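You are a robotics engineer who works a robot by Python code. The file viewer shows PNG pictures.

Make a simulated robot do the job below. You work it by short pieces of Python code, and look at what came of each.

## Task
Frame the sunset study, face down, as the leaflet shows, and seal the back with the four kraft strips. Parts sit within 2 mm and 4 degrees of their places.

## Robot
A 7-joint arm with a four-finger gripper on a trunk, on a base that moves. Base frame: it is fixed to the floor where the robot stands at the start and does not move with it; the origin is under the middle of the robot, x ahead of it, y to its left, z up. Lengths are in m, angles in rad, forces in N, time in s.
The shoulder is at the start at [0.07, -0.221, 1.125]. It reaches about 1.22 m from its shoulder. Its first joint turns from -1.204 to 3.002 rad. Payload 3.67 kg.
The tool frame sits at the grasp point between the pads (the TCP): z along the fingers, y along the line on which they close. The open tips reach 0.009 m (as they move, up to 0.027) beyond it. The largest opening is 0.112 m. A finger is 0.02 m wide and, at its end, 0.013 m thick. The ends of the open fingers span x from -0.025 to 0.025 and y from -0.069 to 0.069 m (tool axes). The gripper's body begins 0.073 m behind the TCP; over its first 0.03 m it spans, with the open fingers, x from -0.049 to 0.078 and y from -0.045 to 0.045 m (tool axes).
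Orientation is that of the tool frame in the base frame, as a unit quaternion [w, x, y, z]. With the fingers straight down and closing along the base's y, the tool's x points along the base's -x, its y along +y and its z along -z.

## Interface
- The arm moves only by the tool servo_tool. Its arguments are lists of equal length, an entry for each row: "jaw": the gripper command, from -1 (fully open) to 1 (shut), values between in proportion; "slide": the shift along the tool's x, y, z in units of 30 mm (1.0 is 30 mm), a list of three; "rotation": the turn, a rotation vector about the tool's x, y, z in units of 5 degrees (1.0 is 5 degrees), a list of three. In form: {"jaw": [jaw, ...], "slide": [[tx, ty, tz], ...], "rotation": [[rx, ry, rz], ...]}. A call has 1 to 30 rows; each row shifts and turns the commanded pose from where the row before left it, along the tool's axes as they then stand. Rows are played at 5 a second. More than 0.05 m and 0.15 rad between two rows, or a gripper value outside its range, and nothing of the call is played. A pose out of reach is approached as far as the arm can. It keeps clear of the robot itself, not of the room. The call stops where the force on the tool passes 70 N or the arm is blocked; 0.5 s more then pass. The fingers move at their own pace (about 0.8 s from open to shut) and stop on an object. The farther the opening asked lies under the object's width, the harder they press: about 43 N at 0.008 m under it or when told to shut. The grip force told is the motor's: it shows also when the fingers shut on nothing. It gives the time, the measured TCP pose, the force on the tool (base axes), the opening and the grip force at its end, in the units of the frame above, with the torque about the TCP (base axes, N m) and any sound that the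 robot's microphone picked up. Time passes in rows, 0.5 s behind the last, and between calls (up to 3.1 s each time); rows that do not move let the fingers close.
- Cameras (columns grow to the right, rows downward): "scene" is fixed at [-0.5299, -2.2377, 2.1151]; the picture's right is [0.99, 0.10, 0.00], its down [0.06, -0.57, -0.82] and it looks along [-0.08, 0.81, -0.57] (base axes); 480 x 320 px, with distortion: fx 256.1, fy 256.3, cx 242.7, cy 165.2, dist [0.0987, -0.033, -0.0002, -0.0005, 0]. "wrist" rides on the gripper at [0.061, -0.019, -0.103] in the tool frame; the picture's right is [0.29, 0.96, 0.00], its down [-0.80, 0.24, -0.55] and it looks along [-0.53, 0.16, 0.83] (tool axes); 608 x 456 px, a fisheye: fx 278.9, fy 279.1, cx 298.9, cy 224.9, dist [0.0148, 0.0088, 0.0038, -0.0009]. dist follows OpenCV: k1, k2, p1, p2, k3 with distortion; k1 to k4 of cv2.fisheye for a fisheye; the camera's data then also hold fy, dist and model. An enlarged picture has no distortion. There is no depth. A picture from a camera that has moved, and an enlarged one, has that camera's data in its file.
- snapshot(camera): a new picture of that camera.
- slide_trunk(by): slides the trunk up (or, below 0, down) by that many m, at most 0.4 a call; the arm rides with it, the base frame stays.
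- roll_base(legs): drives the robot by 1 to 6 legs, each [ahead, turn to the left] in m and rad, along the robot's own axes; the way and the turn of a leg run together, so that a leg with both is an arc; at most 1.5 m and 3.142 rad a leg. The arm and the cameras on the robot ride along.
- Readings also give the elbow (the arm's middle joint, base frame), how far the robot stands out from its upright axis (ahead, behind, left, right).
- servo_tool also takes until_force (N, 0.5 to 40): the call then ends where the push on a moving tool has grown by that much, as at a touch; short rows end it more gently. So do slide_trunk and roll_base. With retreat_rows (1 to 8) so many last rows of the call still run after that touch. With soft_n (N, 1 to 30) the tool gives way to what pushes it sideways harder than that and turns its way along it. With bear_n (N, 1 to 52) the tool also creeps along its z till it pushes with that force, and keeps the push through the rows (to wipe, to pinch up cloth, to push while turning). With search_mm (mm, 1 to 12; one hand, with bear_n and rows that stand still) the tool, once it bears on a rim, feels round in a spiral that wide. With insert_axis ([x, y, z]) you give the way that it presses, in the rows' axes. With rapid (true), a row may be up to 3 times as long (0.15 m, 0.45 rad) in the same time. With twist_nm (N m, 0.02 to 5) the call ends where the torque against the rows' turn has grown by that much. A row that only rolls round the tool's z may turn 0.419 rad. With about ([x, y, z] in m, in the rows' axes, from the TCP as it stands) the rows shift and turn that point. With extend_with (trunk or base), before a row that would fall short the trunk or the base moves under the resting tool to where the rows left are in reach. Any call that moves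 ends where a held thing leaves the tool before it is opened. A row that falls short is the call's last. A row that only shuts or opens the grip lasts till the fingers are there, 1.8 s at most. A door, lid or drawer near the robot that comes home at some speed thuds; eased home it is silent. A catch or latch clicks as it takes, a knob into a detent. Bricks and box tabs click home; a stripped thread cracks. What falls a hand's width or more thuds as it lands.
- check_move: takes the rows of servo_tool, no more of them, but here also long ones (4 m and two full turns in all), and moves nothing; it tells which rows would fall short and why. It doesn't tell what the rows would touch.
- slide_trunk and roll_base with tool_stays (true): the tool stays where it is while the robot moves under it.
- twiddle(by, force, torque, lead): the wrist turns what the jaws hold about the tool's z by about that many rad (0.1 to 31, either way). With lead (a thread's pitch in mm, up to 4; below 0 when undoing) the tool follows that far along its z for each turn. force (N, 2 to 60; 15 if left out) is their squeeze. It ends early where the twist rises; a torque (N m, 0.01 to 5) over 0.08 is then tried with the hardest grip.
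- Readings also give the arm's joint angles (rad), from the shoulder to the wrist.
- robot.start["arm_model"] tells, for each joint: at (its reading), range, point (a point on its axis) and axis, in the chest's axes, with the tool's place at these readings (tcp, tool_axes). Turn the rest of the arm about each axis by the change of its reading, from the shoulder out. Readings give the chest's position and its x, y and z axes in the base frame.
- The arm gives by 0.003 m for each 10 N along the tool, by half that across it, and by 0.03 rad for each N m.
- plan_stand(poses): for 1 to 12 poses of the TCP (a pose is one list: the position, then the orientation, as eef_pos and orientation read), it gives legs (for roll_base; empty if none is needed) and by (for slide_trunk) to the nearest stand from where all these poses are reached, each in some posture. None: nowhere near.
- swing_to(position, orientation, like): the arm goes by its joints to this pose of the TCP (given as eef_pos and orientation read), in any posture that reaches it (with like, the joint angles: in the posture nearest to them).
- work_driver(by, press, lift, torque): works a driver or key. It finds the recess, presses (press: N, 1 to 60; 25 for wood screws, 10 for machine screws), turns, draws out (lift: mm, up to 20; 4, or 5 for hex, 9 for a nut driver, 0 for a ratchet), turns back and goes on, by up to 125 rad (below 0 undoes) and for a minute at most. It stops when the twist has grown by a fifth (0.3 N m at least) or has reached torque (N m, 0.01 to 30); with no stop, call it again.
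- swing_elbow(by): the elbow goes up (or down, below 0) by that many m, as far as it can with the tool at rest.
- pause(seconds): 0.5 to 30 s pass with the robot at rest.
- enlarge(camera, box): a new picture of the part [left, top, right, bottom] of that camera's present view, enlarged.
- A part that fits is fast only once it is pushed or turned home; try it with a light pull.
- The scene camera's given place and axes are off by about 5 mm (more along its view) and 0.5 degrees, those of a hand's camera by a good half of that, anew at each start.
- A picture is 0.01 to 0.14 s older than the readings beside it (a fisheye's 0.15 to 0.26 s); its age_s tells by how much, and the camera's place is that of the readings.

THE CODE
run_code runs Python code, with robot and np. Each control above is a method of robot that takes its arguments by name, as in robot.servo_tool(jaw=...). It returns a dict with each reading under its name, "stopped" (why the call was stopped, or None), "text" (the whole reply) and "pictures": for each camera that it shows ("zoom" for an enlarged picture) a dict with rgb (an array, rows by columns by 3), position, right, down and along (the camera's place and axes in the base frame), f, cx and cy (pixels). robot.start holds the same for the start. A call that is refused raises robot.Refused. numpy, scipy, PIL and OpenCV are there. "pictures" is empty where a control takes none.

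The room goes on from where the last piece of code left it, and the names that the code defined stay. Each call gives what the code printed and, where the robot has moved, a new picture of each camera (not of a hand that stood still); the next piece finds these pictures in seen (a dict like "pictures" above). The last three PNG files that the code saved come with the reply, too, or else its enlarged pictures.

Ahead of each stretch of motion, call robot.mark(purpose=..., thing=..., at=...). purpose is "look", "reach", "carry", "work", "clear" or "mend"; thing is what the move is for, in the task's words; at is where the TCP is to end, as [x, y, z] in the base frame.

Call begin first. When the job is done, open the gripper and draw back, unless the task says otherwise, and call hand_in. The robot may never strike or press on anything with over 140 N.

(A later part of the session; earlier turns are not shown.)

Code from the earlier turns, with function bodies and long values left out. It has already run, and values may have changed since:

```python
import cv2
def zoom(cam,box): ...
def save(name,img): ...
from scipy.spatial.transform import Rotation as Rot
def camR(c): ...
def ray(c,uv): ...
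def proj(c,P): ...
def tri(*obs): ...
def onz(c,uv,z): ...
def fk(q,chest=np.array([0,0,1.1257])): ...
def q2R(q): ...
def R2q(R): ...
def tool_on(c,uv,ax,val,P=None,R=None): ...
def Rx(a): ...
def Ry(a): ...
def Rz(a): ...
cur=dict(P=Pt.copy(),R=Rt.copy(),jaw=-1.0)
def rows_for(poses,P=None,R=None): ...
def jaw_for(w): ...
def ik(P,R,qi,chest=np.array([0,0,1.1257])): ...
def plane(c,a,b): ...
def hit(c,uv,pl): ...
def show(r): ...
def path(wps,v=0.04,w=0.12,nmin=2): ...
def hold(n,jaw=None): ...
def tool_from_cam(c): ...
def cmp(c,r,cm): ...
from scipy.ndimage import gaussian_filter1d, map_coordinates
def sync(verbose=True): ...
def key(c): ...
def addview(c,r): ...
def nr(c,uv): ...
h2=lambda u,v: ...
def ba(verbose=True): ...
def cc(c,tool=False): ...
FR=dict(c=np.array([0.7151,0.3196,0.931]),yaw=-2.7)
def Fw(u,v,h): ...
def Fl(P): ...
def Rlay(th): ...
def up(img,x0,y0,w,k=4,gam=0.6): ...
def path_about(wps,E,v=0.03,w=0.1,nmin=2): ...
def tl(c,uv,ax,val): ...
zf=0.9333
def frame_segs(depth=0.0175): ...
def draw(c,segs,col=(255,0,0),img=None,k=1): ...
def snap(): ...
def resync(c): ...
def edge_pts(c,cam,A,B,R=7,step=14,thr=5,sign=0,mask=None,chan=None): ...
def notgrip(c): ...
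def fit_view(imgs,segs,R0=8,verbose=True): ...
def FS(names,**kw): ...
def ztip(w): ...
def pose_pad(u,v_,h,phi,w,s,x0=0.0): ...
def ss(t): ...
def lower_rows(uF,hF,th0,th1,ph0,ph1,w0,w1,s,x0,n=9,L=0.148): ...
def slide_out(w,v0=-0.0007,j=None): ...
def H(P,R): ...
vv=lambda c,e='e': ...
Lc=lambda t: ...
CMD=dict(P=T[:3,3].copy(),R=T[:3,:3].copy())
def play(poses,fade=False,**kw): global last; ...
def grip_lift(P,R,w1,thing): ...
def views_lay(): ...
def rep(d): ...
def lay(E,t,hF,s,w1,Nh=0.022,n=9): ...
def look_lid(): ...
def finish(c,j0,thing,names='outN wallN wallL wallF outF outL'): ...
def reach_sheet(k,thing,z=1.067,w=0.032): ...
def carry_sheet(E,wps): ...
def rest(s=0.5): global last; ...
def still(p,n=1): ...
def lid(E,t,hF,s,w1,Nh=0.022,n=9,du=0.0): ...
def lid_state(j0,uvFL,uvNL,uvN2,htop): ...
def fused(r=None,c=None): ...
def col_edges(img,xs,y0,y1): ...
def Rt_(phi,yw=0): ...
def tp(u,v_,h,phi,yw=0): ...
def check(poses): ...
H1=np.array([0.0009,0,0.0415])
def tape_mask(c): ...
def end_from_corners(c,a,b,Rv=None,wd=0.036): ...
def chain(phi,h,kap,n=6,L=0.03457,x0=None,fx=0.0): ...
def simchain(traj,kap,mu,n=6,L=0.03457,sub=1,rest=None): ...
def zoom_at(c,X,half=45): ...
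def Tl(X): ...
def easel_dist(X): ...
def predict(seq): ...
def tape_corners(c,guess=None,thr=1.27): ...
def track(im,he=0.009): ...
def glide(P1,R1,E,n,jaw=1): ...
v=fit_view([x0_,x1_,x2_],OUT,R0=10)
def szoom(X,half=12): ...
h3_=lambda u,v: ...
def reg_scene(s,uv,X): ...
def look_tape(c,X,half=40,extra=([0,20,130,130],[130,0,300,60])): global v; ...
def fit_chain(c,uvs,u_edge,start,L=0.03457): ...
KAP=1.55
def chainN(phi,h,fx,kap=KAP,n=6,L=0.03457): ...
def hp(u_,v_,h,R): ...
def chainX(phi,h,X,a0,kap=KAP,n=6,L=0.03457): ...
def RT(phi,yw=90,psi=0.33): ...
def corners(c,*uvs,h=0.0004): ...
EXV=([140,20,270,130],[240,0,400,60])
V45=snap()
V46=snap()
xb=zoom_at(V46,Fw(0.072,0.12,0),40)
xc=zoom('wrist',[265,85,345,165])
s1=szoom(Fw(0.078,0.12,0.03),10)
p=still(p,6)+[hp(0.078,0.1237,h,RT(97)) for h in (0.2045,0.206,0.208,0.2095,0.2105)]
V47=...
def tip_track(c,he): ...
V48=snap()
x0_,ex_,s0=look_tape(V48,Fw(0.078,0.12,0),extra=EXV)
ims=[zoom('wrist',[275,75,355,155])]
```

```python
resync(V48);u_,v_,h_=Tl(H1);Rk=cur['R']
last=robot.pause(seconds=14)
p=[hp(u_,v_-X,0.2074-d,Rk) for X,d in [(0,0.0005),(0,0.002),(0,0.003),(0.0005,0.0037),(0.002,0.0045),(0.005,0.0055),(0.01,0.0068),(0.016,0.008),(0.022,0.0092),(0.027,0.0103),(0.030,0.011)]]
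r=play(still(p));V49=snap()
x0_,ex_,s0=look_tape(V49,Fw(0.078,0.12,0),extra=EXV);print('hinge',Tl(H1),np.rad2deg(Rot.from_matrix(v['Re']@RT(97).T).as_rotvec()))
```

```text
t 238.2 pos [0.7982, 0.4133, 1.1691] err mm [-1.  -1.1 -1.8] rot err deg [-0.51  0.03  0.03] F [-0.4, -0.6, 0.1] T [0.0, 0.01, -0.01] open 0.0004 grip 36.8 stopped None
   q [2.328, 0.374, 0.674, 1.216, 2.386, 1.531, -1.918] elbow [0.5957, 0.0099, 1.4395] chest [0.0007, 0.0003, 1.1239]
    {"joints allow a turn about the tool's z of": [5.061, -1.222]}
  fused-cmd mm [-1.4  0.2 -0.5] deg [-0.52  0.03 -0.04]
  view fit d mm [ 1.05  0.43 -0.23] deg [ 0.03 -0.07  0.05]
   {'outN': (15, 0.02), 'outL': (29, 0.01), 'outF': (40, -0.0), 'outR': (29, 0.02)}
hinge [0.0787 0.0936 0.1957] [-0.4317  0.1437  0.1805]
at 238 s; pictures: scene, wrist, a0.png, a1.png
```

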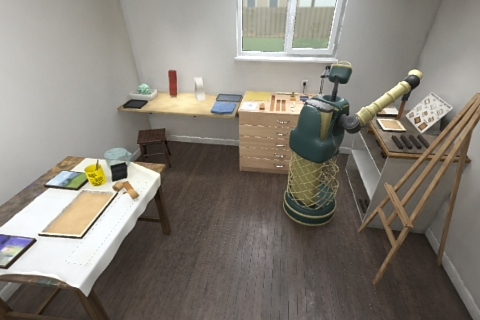

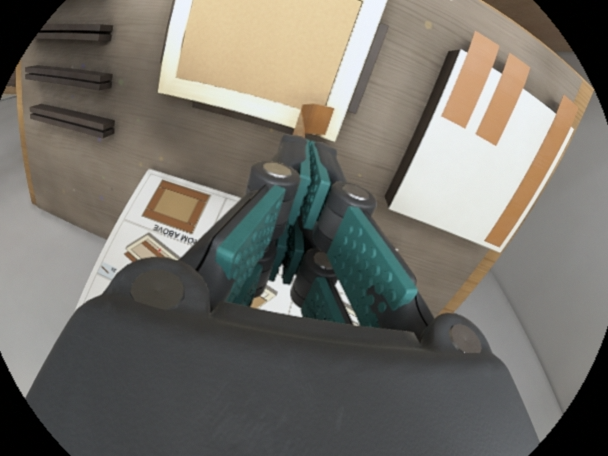

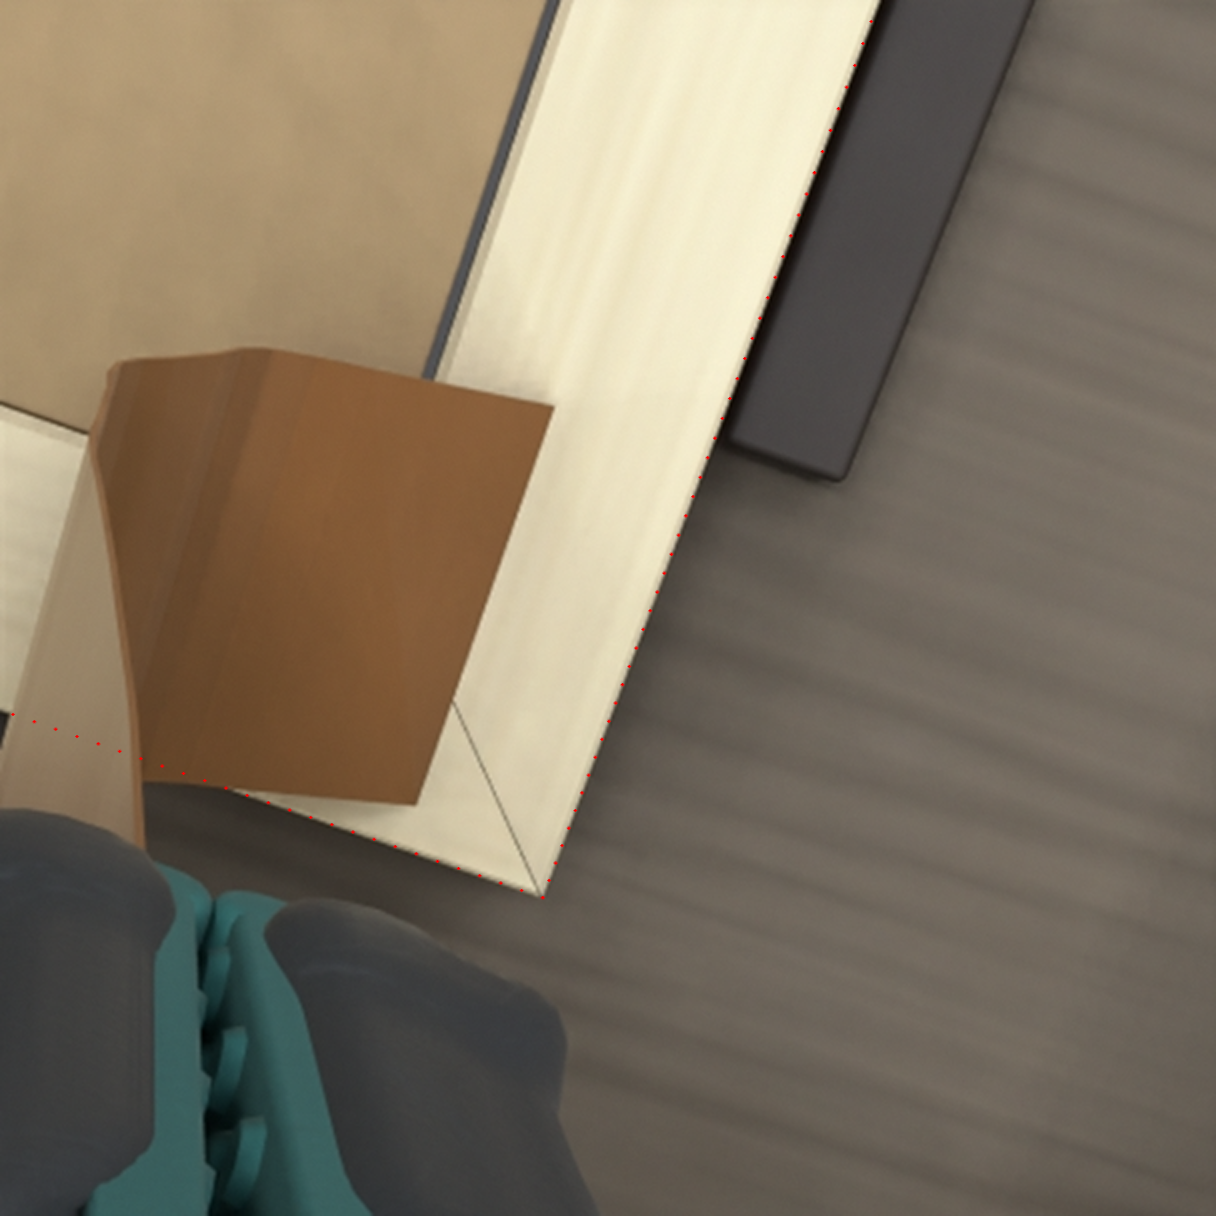

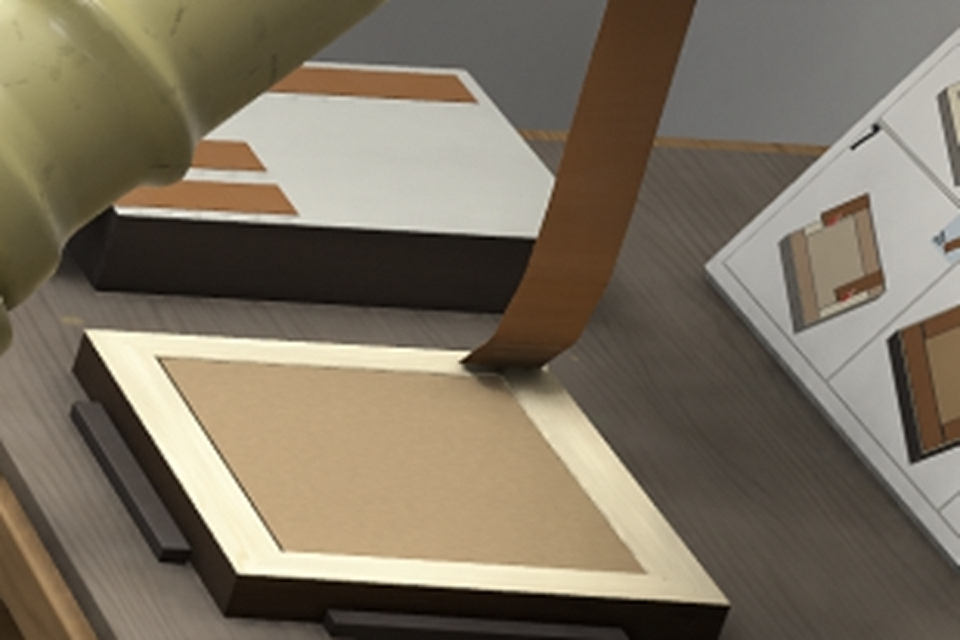

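```python
e0=corners(x0_,(554,406.5),(416,804))
def auto_end(c,guess,h=0.0004,along=1,sgn=1,R=None):
    """top view of the strip's end; returns its end coordinate and both side edges (mm)"""
    cam=cc(c);g=np.array(guess,float);st_=0.0001
    a=np.arange(-0.03,0.03,st_);b=np.arange(-0.016,0.016,st_)
    A_,B_=np.meshgrid(a,b,indexing='ij')
    U,V=(g[0]+A_,g[1]+sgn*B_) if along==1 else (g[0]+sgn*B_,g[1]+A_)
    X=FR['c']+np.stack([U,V,np.full_like(U,h)],-1).reshape(-1,3)@Rz(FR['yaw']).T
    uv=proj(cam,X);im=np.stack([map_coordinates(c['rgb'][...,k].astype(float),[uv[:,1],uv[:,0]],order=1,mode='nearest') for k in range(3)],-1).reshape(U.shape+(3,))
    gch=im[...,1]
    def edge(p,lo,hi,sg):
        d=sg*gaussian_filter1d(p,1.5,order=1);i=lo+np.argmax(d[lo:hi]);return i+0.5*(d[i-1]-d[i+1])/(d[i-1]-2*d[i]+d[i+1])
    e1,e2=[edge(gch[i-25:i+25].mean(0),5,len(b)-5,1) for i in (200,330)]
    ie=int((e1+e2)/2);p=gch[:,ie-10:ie-4].mean(1)
    s1,s2=edge(p,5,250,-1),edge(p,350,595,1)
    k=1 if along==1 else 0
    out=dict(end=(g[k]+sgn*(b[0]+(e1+e2)/2*st_))*1e3,skew=np.rad2deg((e2-e1)/130),s1=(g[1-k]+a[0]+s1*st_)*1e3,s2=(g[1-k]+a[0]+s2*st_)*1e3)
    print('  end:',{k:round(float(x),2) for k,x in out.items()});return out
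auto_end(x0_,(0.078,0.115))
resync(V49);u_,v_,h_=Tl(H1)
p=[hp(u_-d,v_,h_-0.003*min(1,d/0.003),Rk) for d in (0.001,0.003,0.005,0.007,0.009,0.010)]
r=play(still(p));V50=snap()
x0_,ex_,s0=look_tape(V50,Fw(0.072,0.12,0),extra=EXV);print('hinge',Tl(H1));e_=auto_end(x0_,(Tl(H1)[0],0.115))
```

```text
[[59.85, 110.71], [95.61, 110.83]] mid [ 77.73 110.77]
  end: {'end': 110.79, 'skew': 0.19, 's1': 59.85, 's2': 95.97}
t 239.7 pos [0.788, 0.4143, 1.1672] err mm [-0.9 -0.8  0. ] rot err deg [-0.05  0.13  0.02] F [0.7, -1.0, 0.2] T [0.01, 0.0, 0.0] open 0.0004 grip 37.3 stopped None
   q [2.337, 0.382, 0.679, 1.251, 2.386, 1.511, -1.899] elbow [0.5907, 0.005, 1.445] chest [0.0006, 0.0003, 1.1239]
    {"joints allow a turn about the tool's z of": [5.061, -1.222]}
  fused-cmd mm [-0.6 -1.   0.1] deg [-0.02  0.09 -0.04]
  view fit d mm [ 0.38  0.29 -0.64] deg [ 0.05 -0.04  0.05]
   {'outN': (23, 0.0), 'outL': (28, -0.03), 'outF': (23, -0.0), 'outR': (29, 0.03)}
hinge [0.0685 0.0929 0.1921]
  end: {'end': 112.66, 'skew': 0.19, 's1': 49.29, 's2': 85.44}
at 240 s; pictures: scene, wrist, a0.png, a1.png
```

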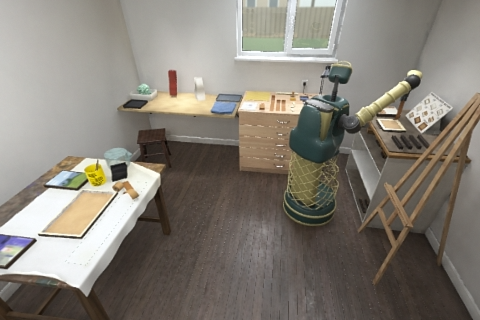

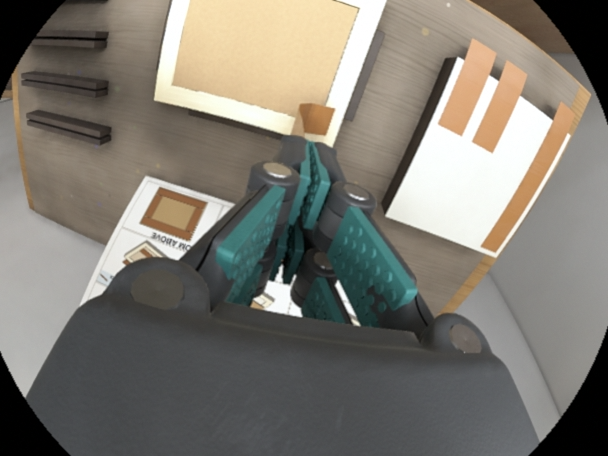

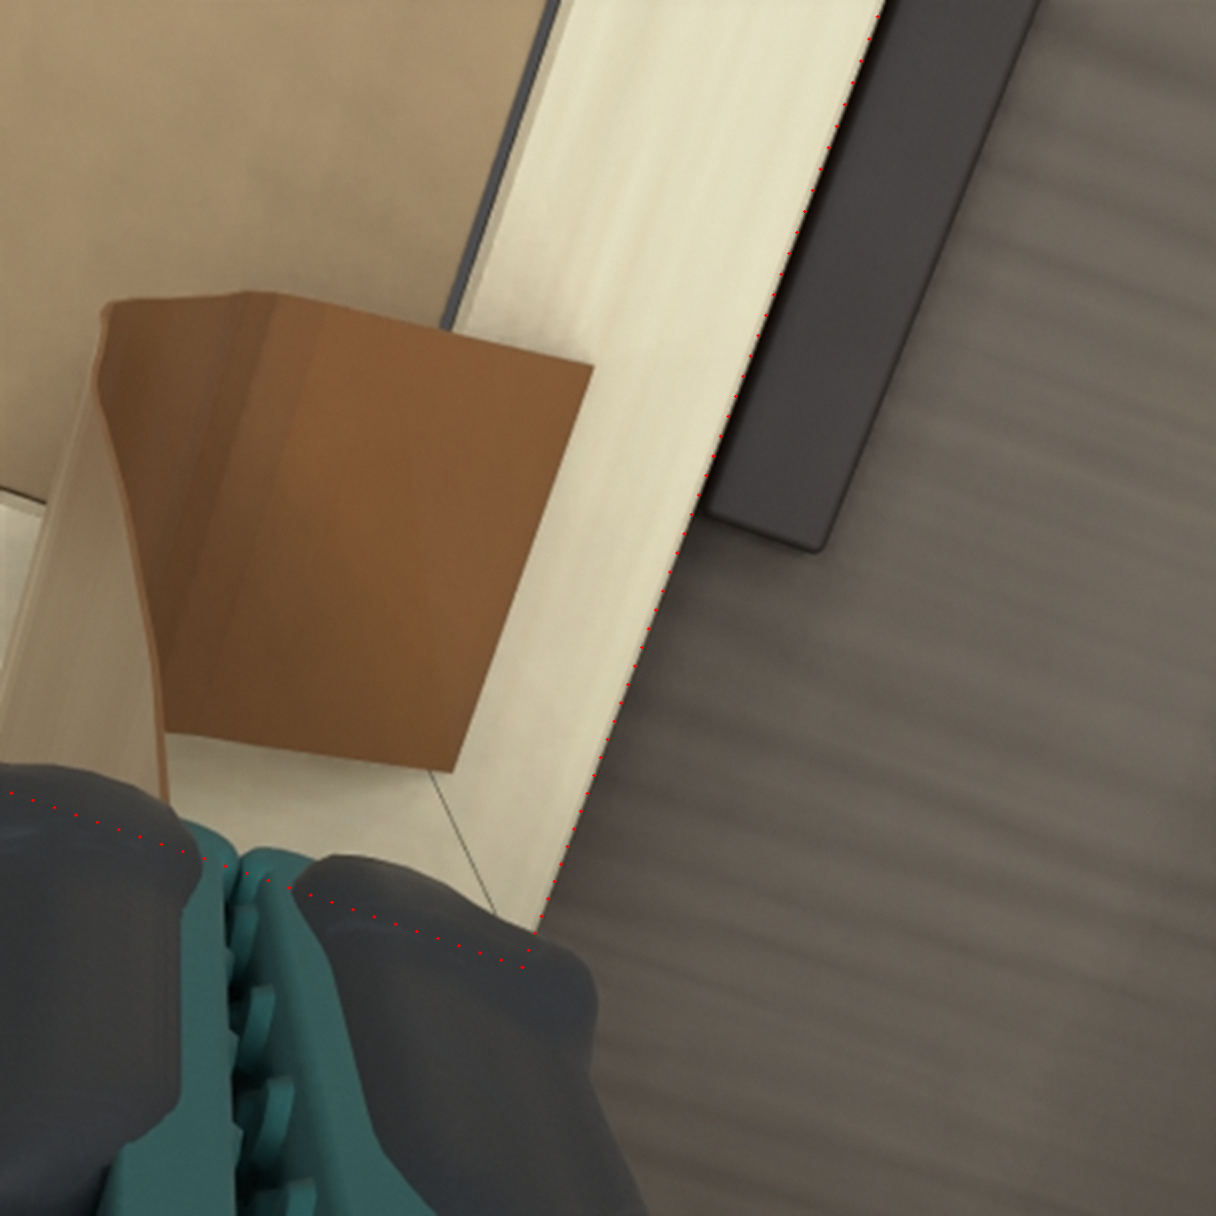

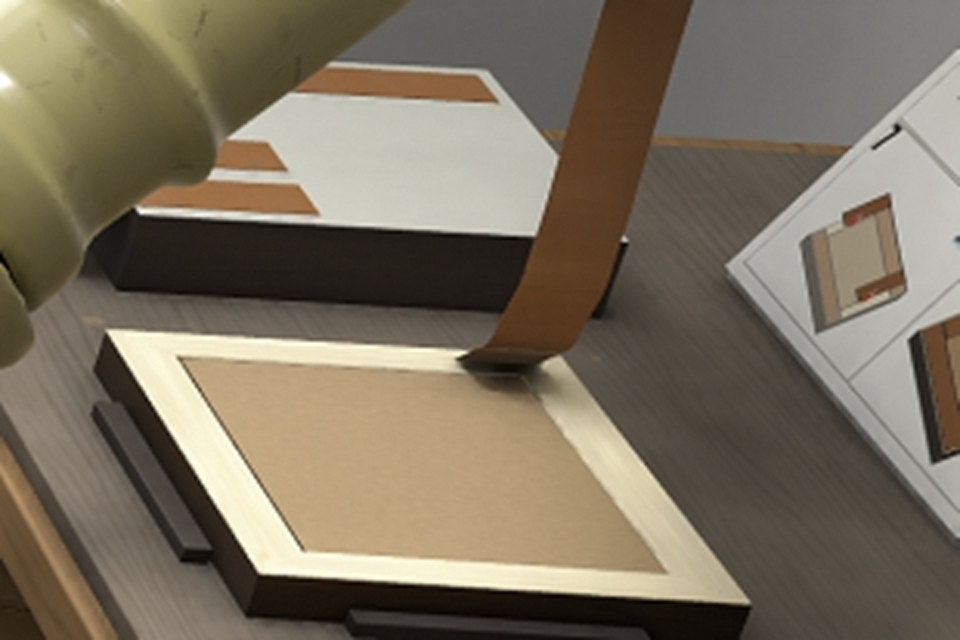

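```python
def peek(gv=0.117):
    global x0_,ex_,s0,e_
    c=snap();x0_,ex_,s0=look_tape(c,Fw(0.075,0.12,0),extra=EXV);print('  hinge',Tl(H1));e_=auto_end(x0_,(Tl(H1)[0],gv));return c
resync(V50);u_,v_,h_=Tl(H1)
r=play(still([hp(u_+d,v_,h_-dh,Rk) for d,dh in ((0,0.002),(0.0005,0.004),(0.002,0.0045),(0.004,0.0045),(0.0055,0.0045))]));V51=peek()
```

```text
t 241.0 pos [0.793, 0.4138, 1.1632] err mm [-1.2 -0.4  1.1] rot err deg [ 0.06  0.13 -0.1 ] F [-0.1, 0.6, -0.4] T [-0.01, 0.0, -0.03] open 0.0004 grip 36.9 stopped None
   q [2.328, 0.382, 0.681, 1.239, 2.382, 1.513, -1.906] elbow [0.5959, 0.0048, 1.4431] chest [0.0006, 0.0003, 1.124]
    {"joints allow a turn about the tool's z of": [5.061, -1.222]}
  fused-cmd mm [-0.6  0.2  1.7] deg [-0.01  0.13 -0.13]
  view fit d mm [-0.31  0.28 -1.24] deg [ 0.06 -0.01  0.1 ]
   {'outN': (18, -0.01), 'outL': (28, 0.0), 'outF': (28, 0.03), 'outR': (30, 0.03)}
  hinge [0.0729 0.0934 0.1881]
  end: {'end': 115.59, 'skew': 0.13, 's1': 53.51, 's2': 89.57}
at 241 s; pictures: scene, wrist, a0.png, a1.png
```

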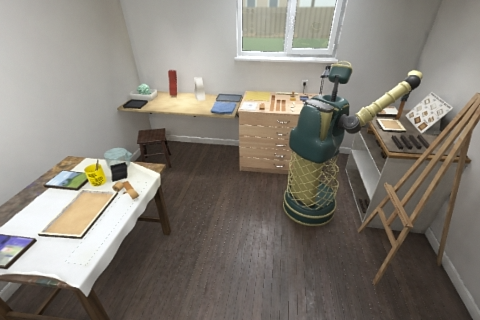

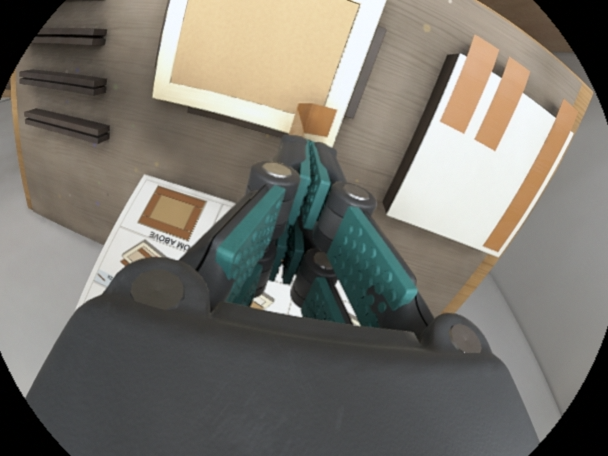

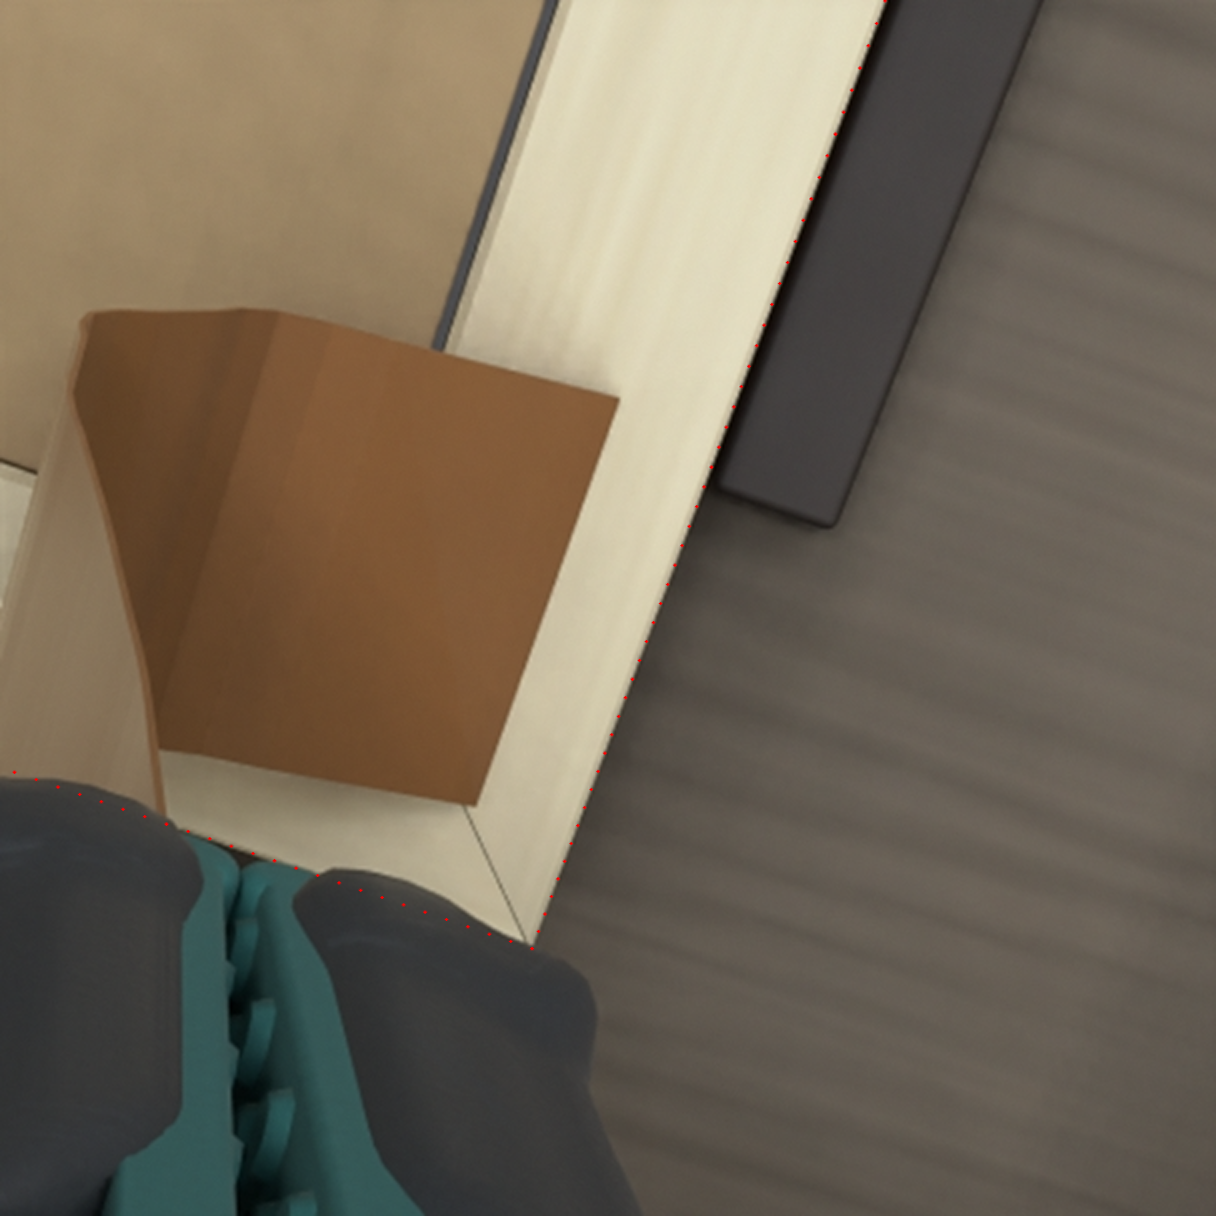

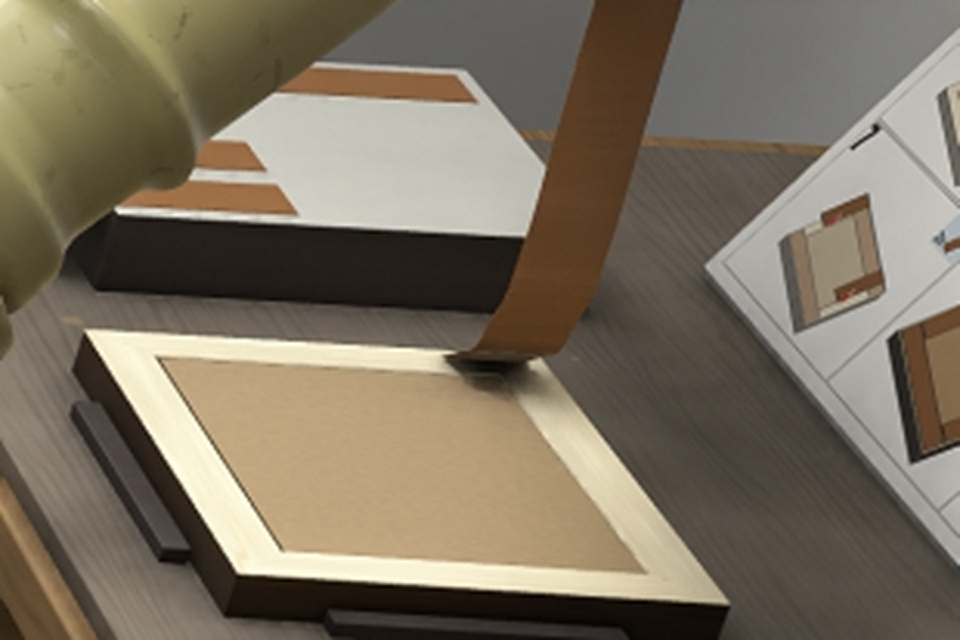

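```python
last=robot.pause(seconds=0.5);V52=peek()
```

```text
fused-cmd mm [-0.7  0.4  1.4] deg [ 0.    0.11 -0.08]
  view fit d mm [ 0.78  0.24 -0.36] deg [ 0.04 -0.06  0.07]
   {'outN': (17, 0.03), 'outL': (29, -0.0), 'outF': (25, -0.0), 'outR': (30, 0.01)}
  hinge [0.074  0.0935 0.1887]
  end: {'end': 116.42, 'skew': 0.14, 's1': 54.79, 's2': 90.94}
at 242 s; pictures: scene, wrist, a0.png, a1.png
```

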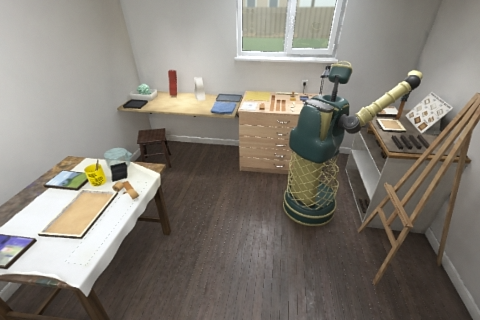

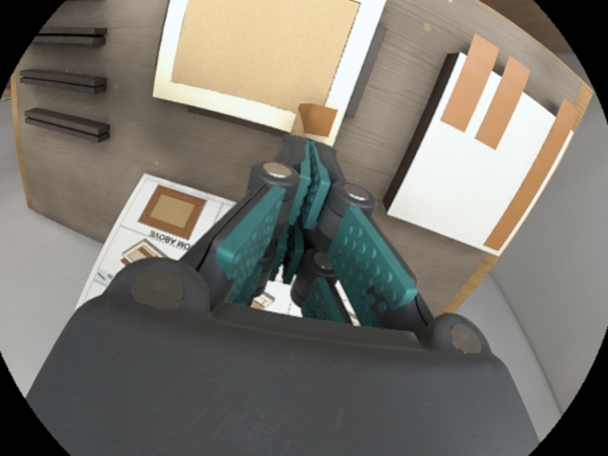

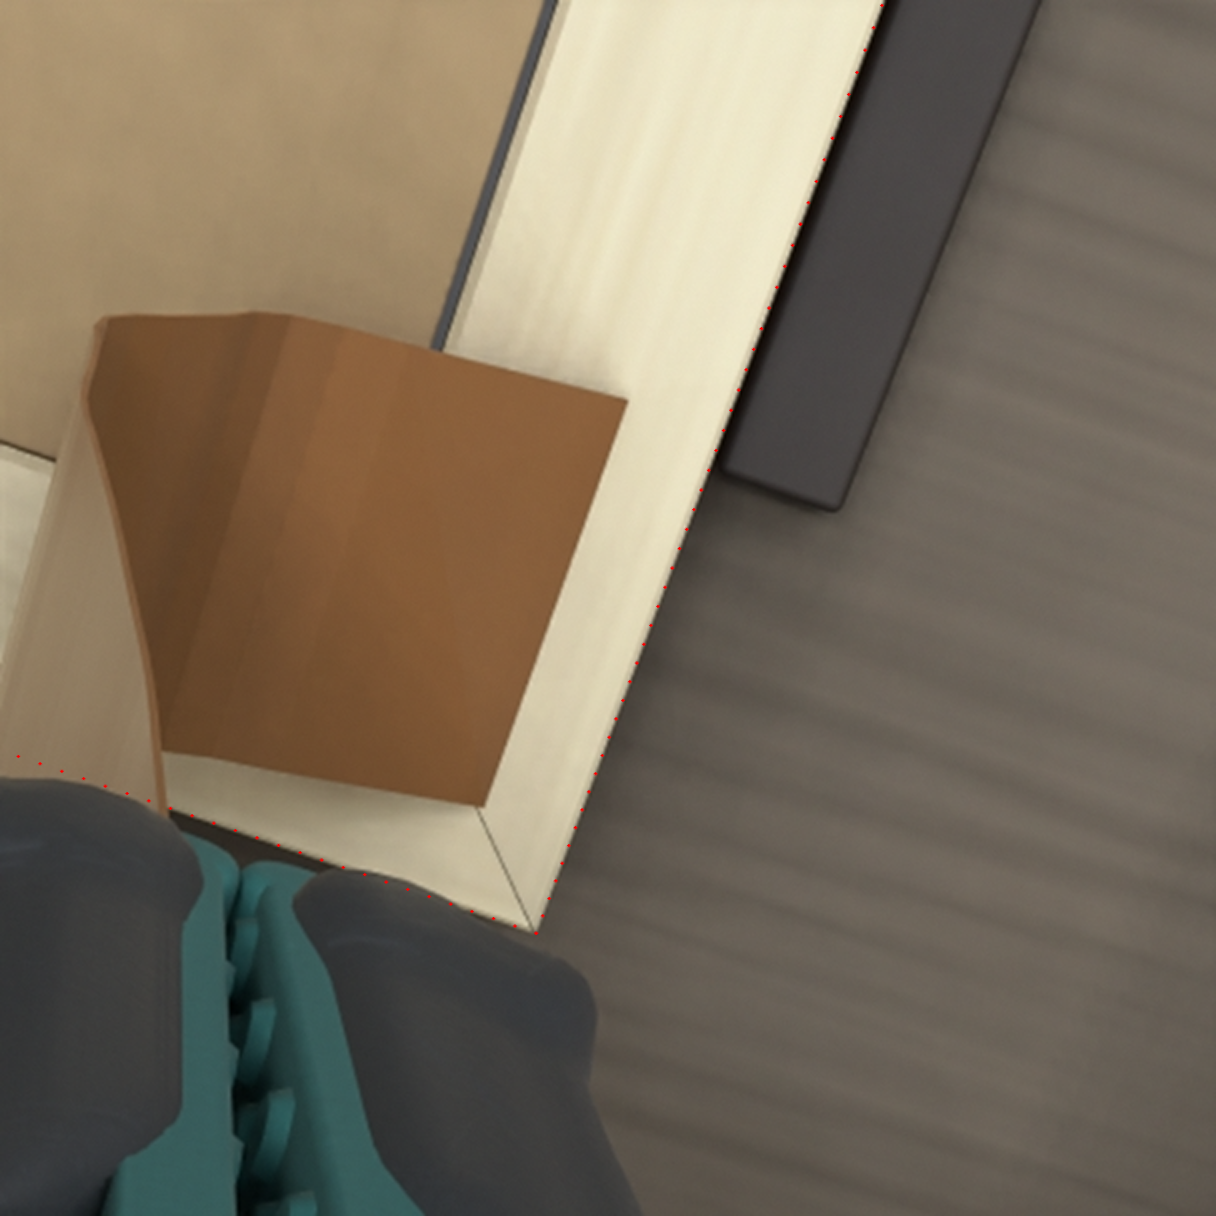

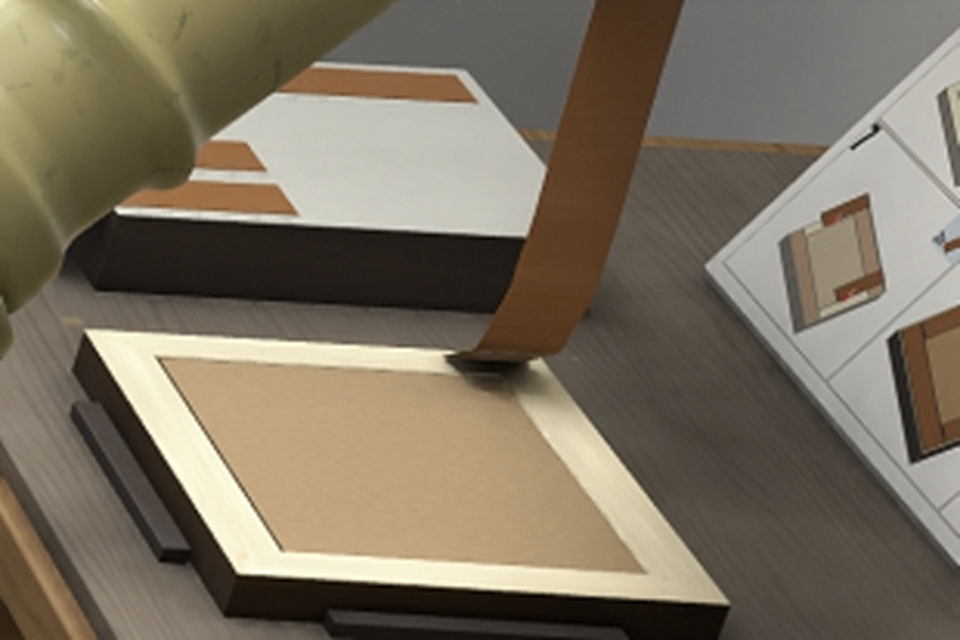

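```python
resync(V52);u_,v_,h_=Tl(H1)
r=play(still([hp(u_+d,v_+dv,h_-dh,Rk) for d,dv,dh in ((0.0005,0.002,0.001),(0.002,0.004,0.002),(0.0038,0.005,0.0025),(0.0052,0.005,0.0025))],3));V53=peek(0.1205)
```

```text
t 243.0 pos [0.7985, 0.419, 1.1613] err mm [-1.1 -0.6  0.7] rot err deg [0.06 0.13 0.02] F [0.2, 0.1, 1.0] T [0.02, -0.02, 0.01] open 0.0004 grip 37.0 stopped None
   q [2.313, 0.375, 0.682, 1.215, 2.381, 1.515, -1.915] elbow [0.5964, 0.014, 1.4372] chest [0.0006, 0.0004, 1.124]
    {'mean force': [-0.03, 0.13, -0.15], "joints allow a turn about the tool's z of": [5.061, -1.222]}
  fused-cmd mm [-0.8 -0.1  0. ] deg [-0.    0.08 -0.07]
  view fit d mm [ 1.17  0.12 -0.96] deg [ 0.04 -0.08  0.09]
   {'outN': (9, -0.03), 'outL': (15, -0.07), 'outF': (40, -0.04), 'outR': (28, 0.04)}
  hinge [0.0796 0.0986 0.1852]
  end: {'end': 108.27, 'skew': 0.19, 's1': 62.68, 's2': 105.99}
at 243 s; pictures: scene, wrist, a0.png, a1.png
```

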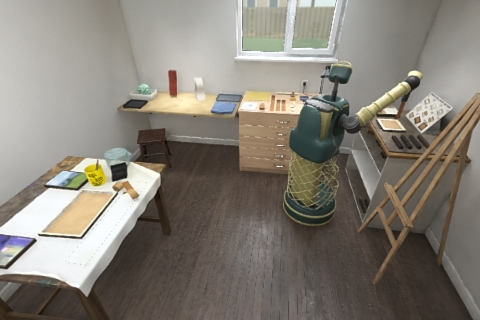

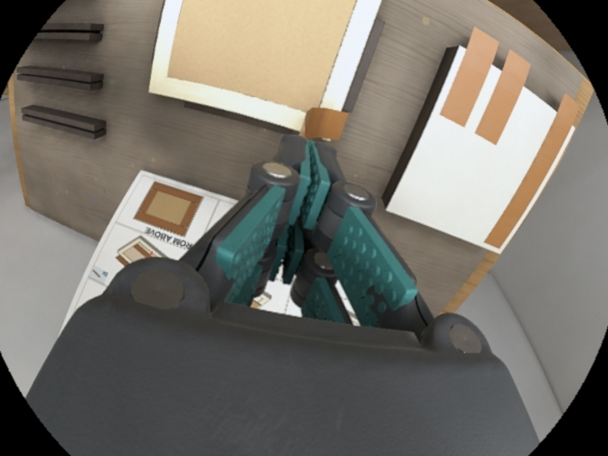

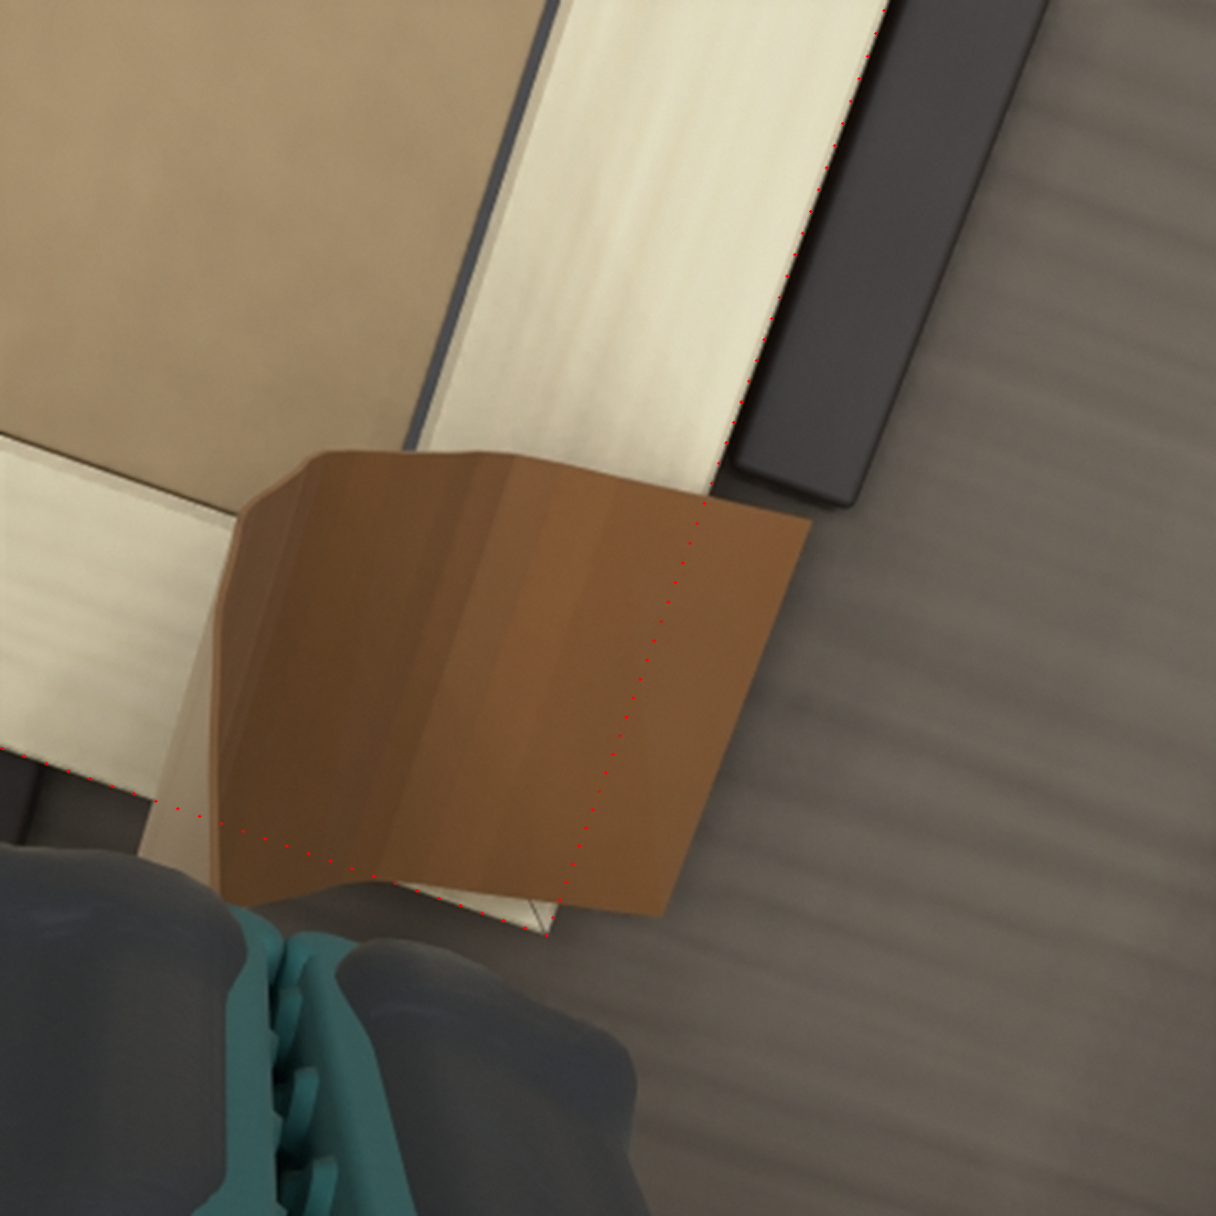

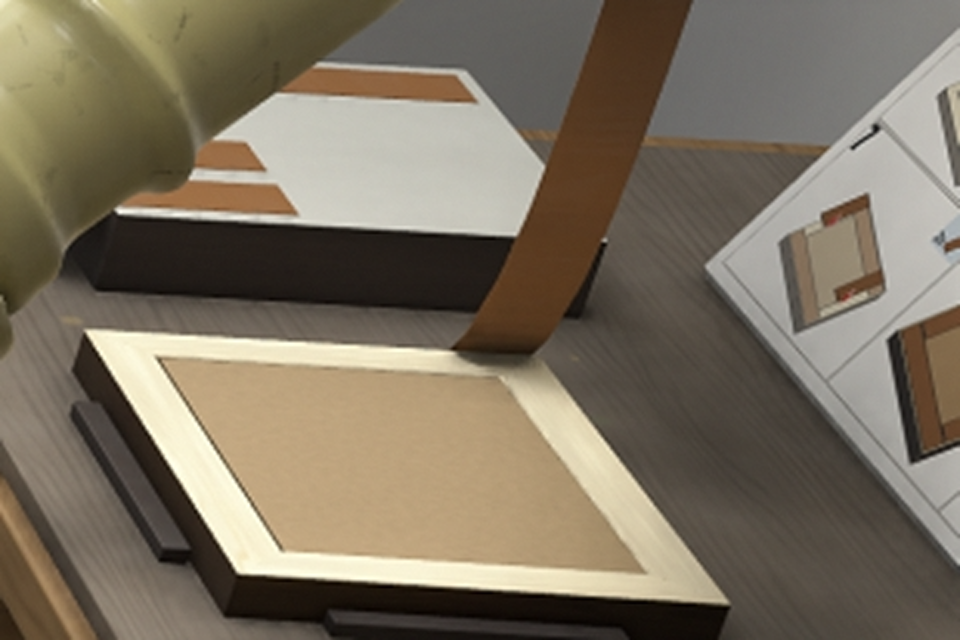

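```python
resync(V53)
p=path_about([(Fw(0.073,0.097,0.2005),Rk,1),(Fw(0.0715,0.092,0.2036),Rk,1),(Fw(0.0715,0.0855,0.2036),Rk,1)],H1,v=0.003)
r=play(still(p,3));V54=peek(0.117)
```

```text
t 246.1 pos [0.7897, 0.4054, 1.178] err mm [-1.6 -1.5 -0.1] rot err deg [0.06 0.13 0.02] F [0.6, -0.3, 0.6] T [-0.01, 0.0, 0.01] open 0.0004 grip 37.2 stopped None
   q [2.356, 0.389, 0.672, 1.255, 2.391, 1.522, -1.908] elbow [0.5927, -0.0041, 1.4501] chest [0.0006, 0.0004, 1.1241]
    {'mean force': [-0.35, 0.0, 0.07], "joints allow a turn about the tool's z of": [5.061, -1.222]}
  fused-cmd mm [-1.3 -0.9  0.3] deg [ 0.06  0.06 -0.02]
  view fit d mm [ 0.75 -0.06  0.  ] deg [-0.01 -0.06  0.02]
   {'outN': (26, -0.01), 'outL': (27, 0.0), 'outF': (28, 0.02), 'outR': (31, 0.04)}
  hinge [0.071  0.0846 0.2039]
  end: {'end': 112.88, 'skew': 0.2, 's1': 52.14, 's2': 88.53}
at 246 s; pictures: scene, wrist, a0.png, a1.png
```

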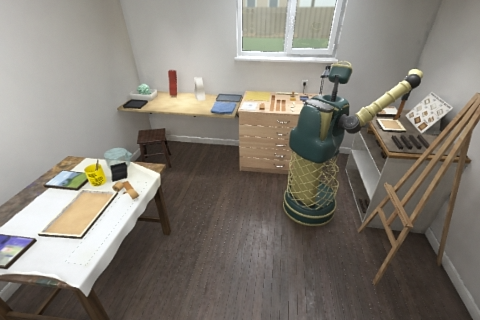

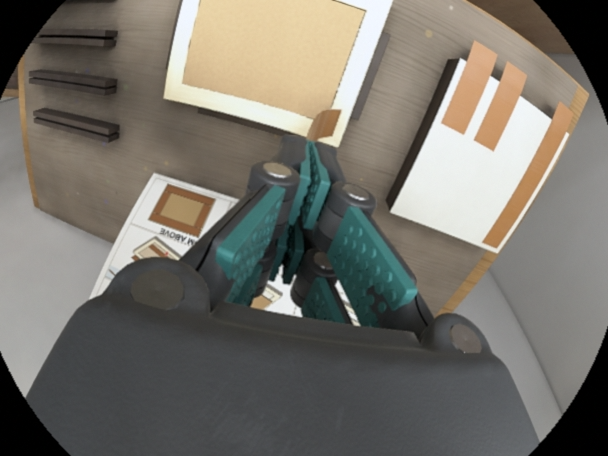

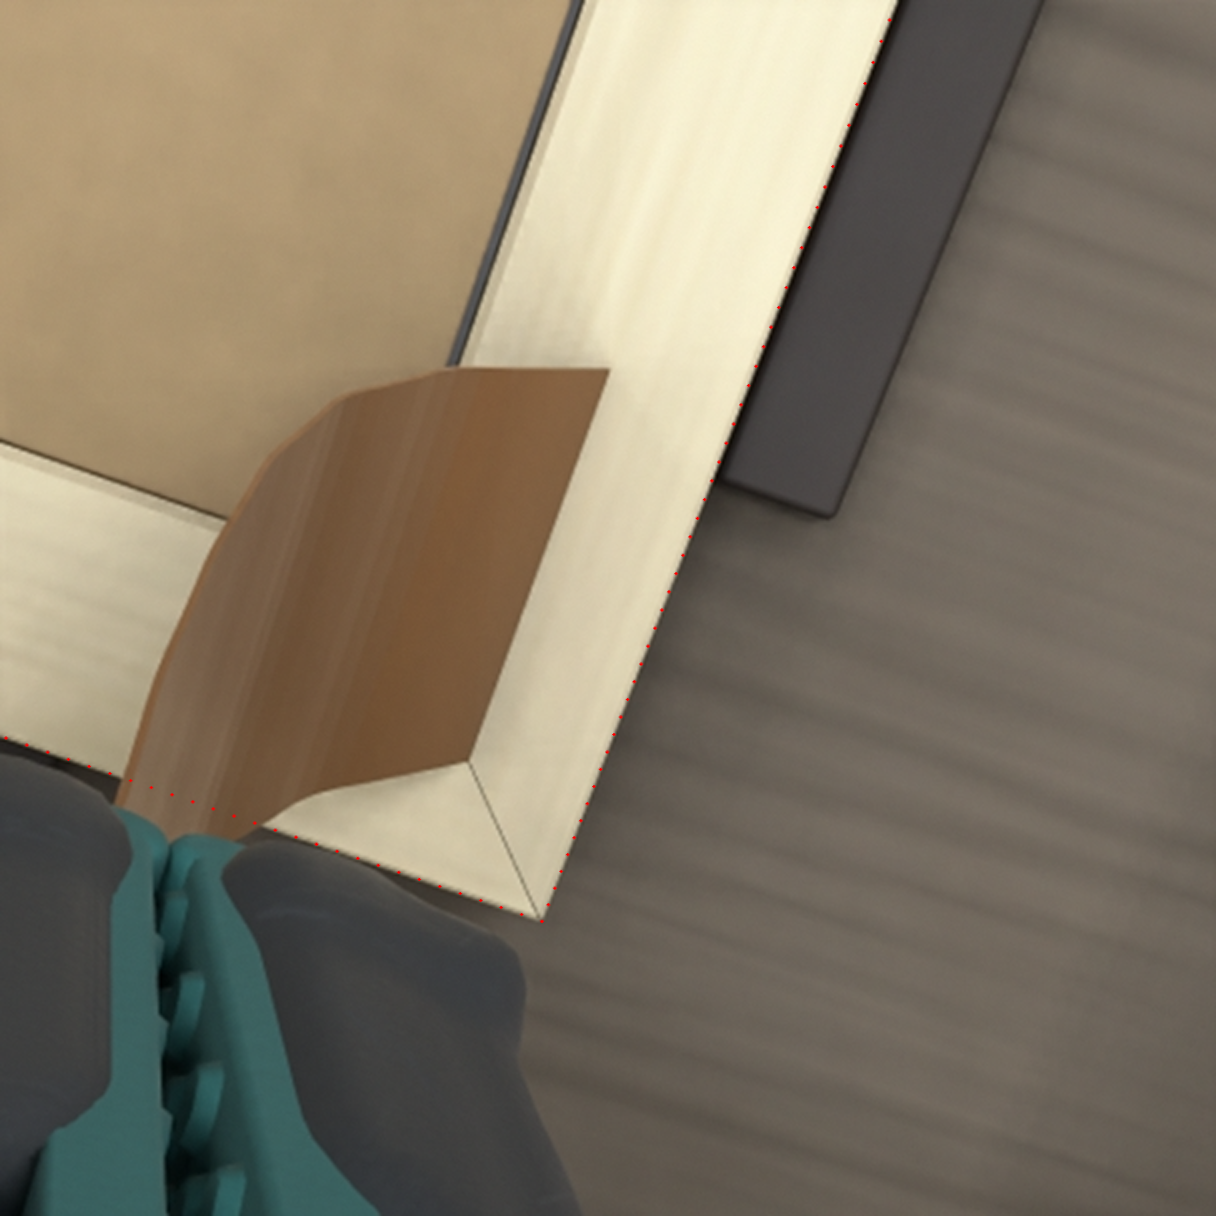

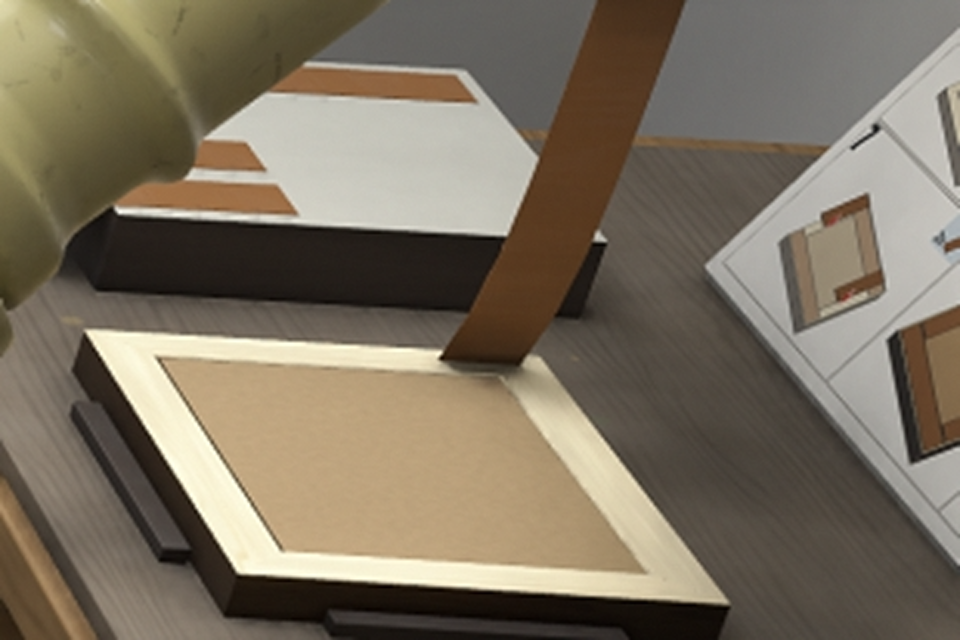

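```python
print(cur['P'],CMD['P'],Fl(cur['P']+cur['R']@H1))
```

```text
[0.7913 0.4069 1.1781] [0.7891 0.4057 1.1802] [0.0715 0.0855 0.2036]
at 246 s; pictures: none, as the robot has not moved
```

```python
r=robot.snapshot(camera='wrist'); a=r['pictures']['wrist']['rgb']
from PIL import Image
Image.fromarray(a).resize((1216,912),Image.LANCZOS).save('w.png')
szoom(Fw(0.0,0.05,0.08),40)
```

```text
at 246 s; pictures: w.png
```

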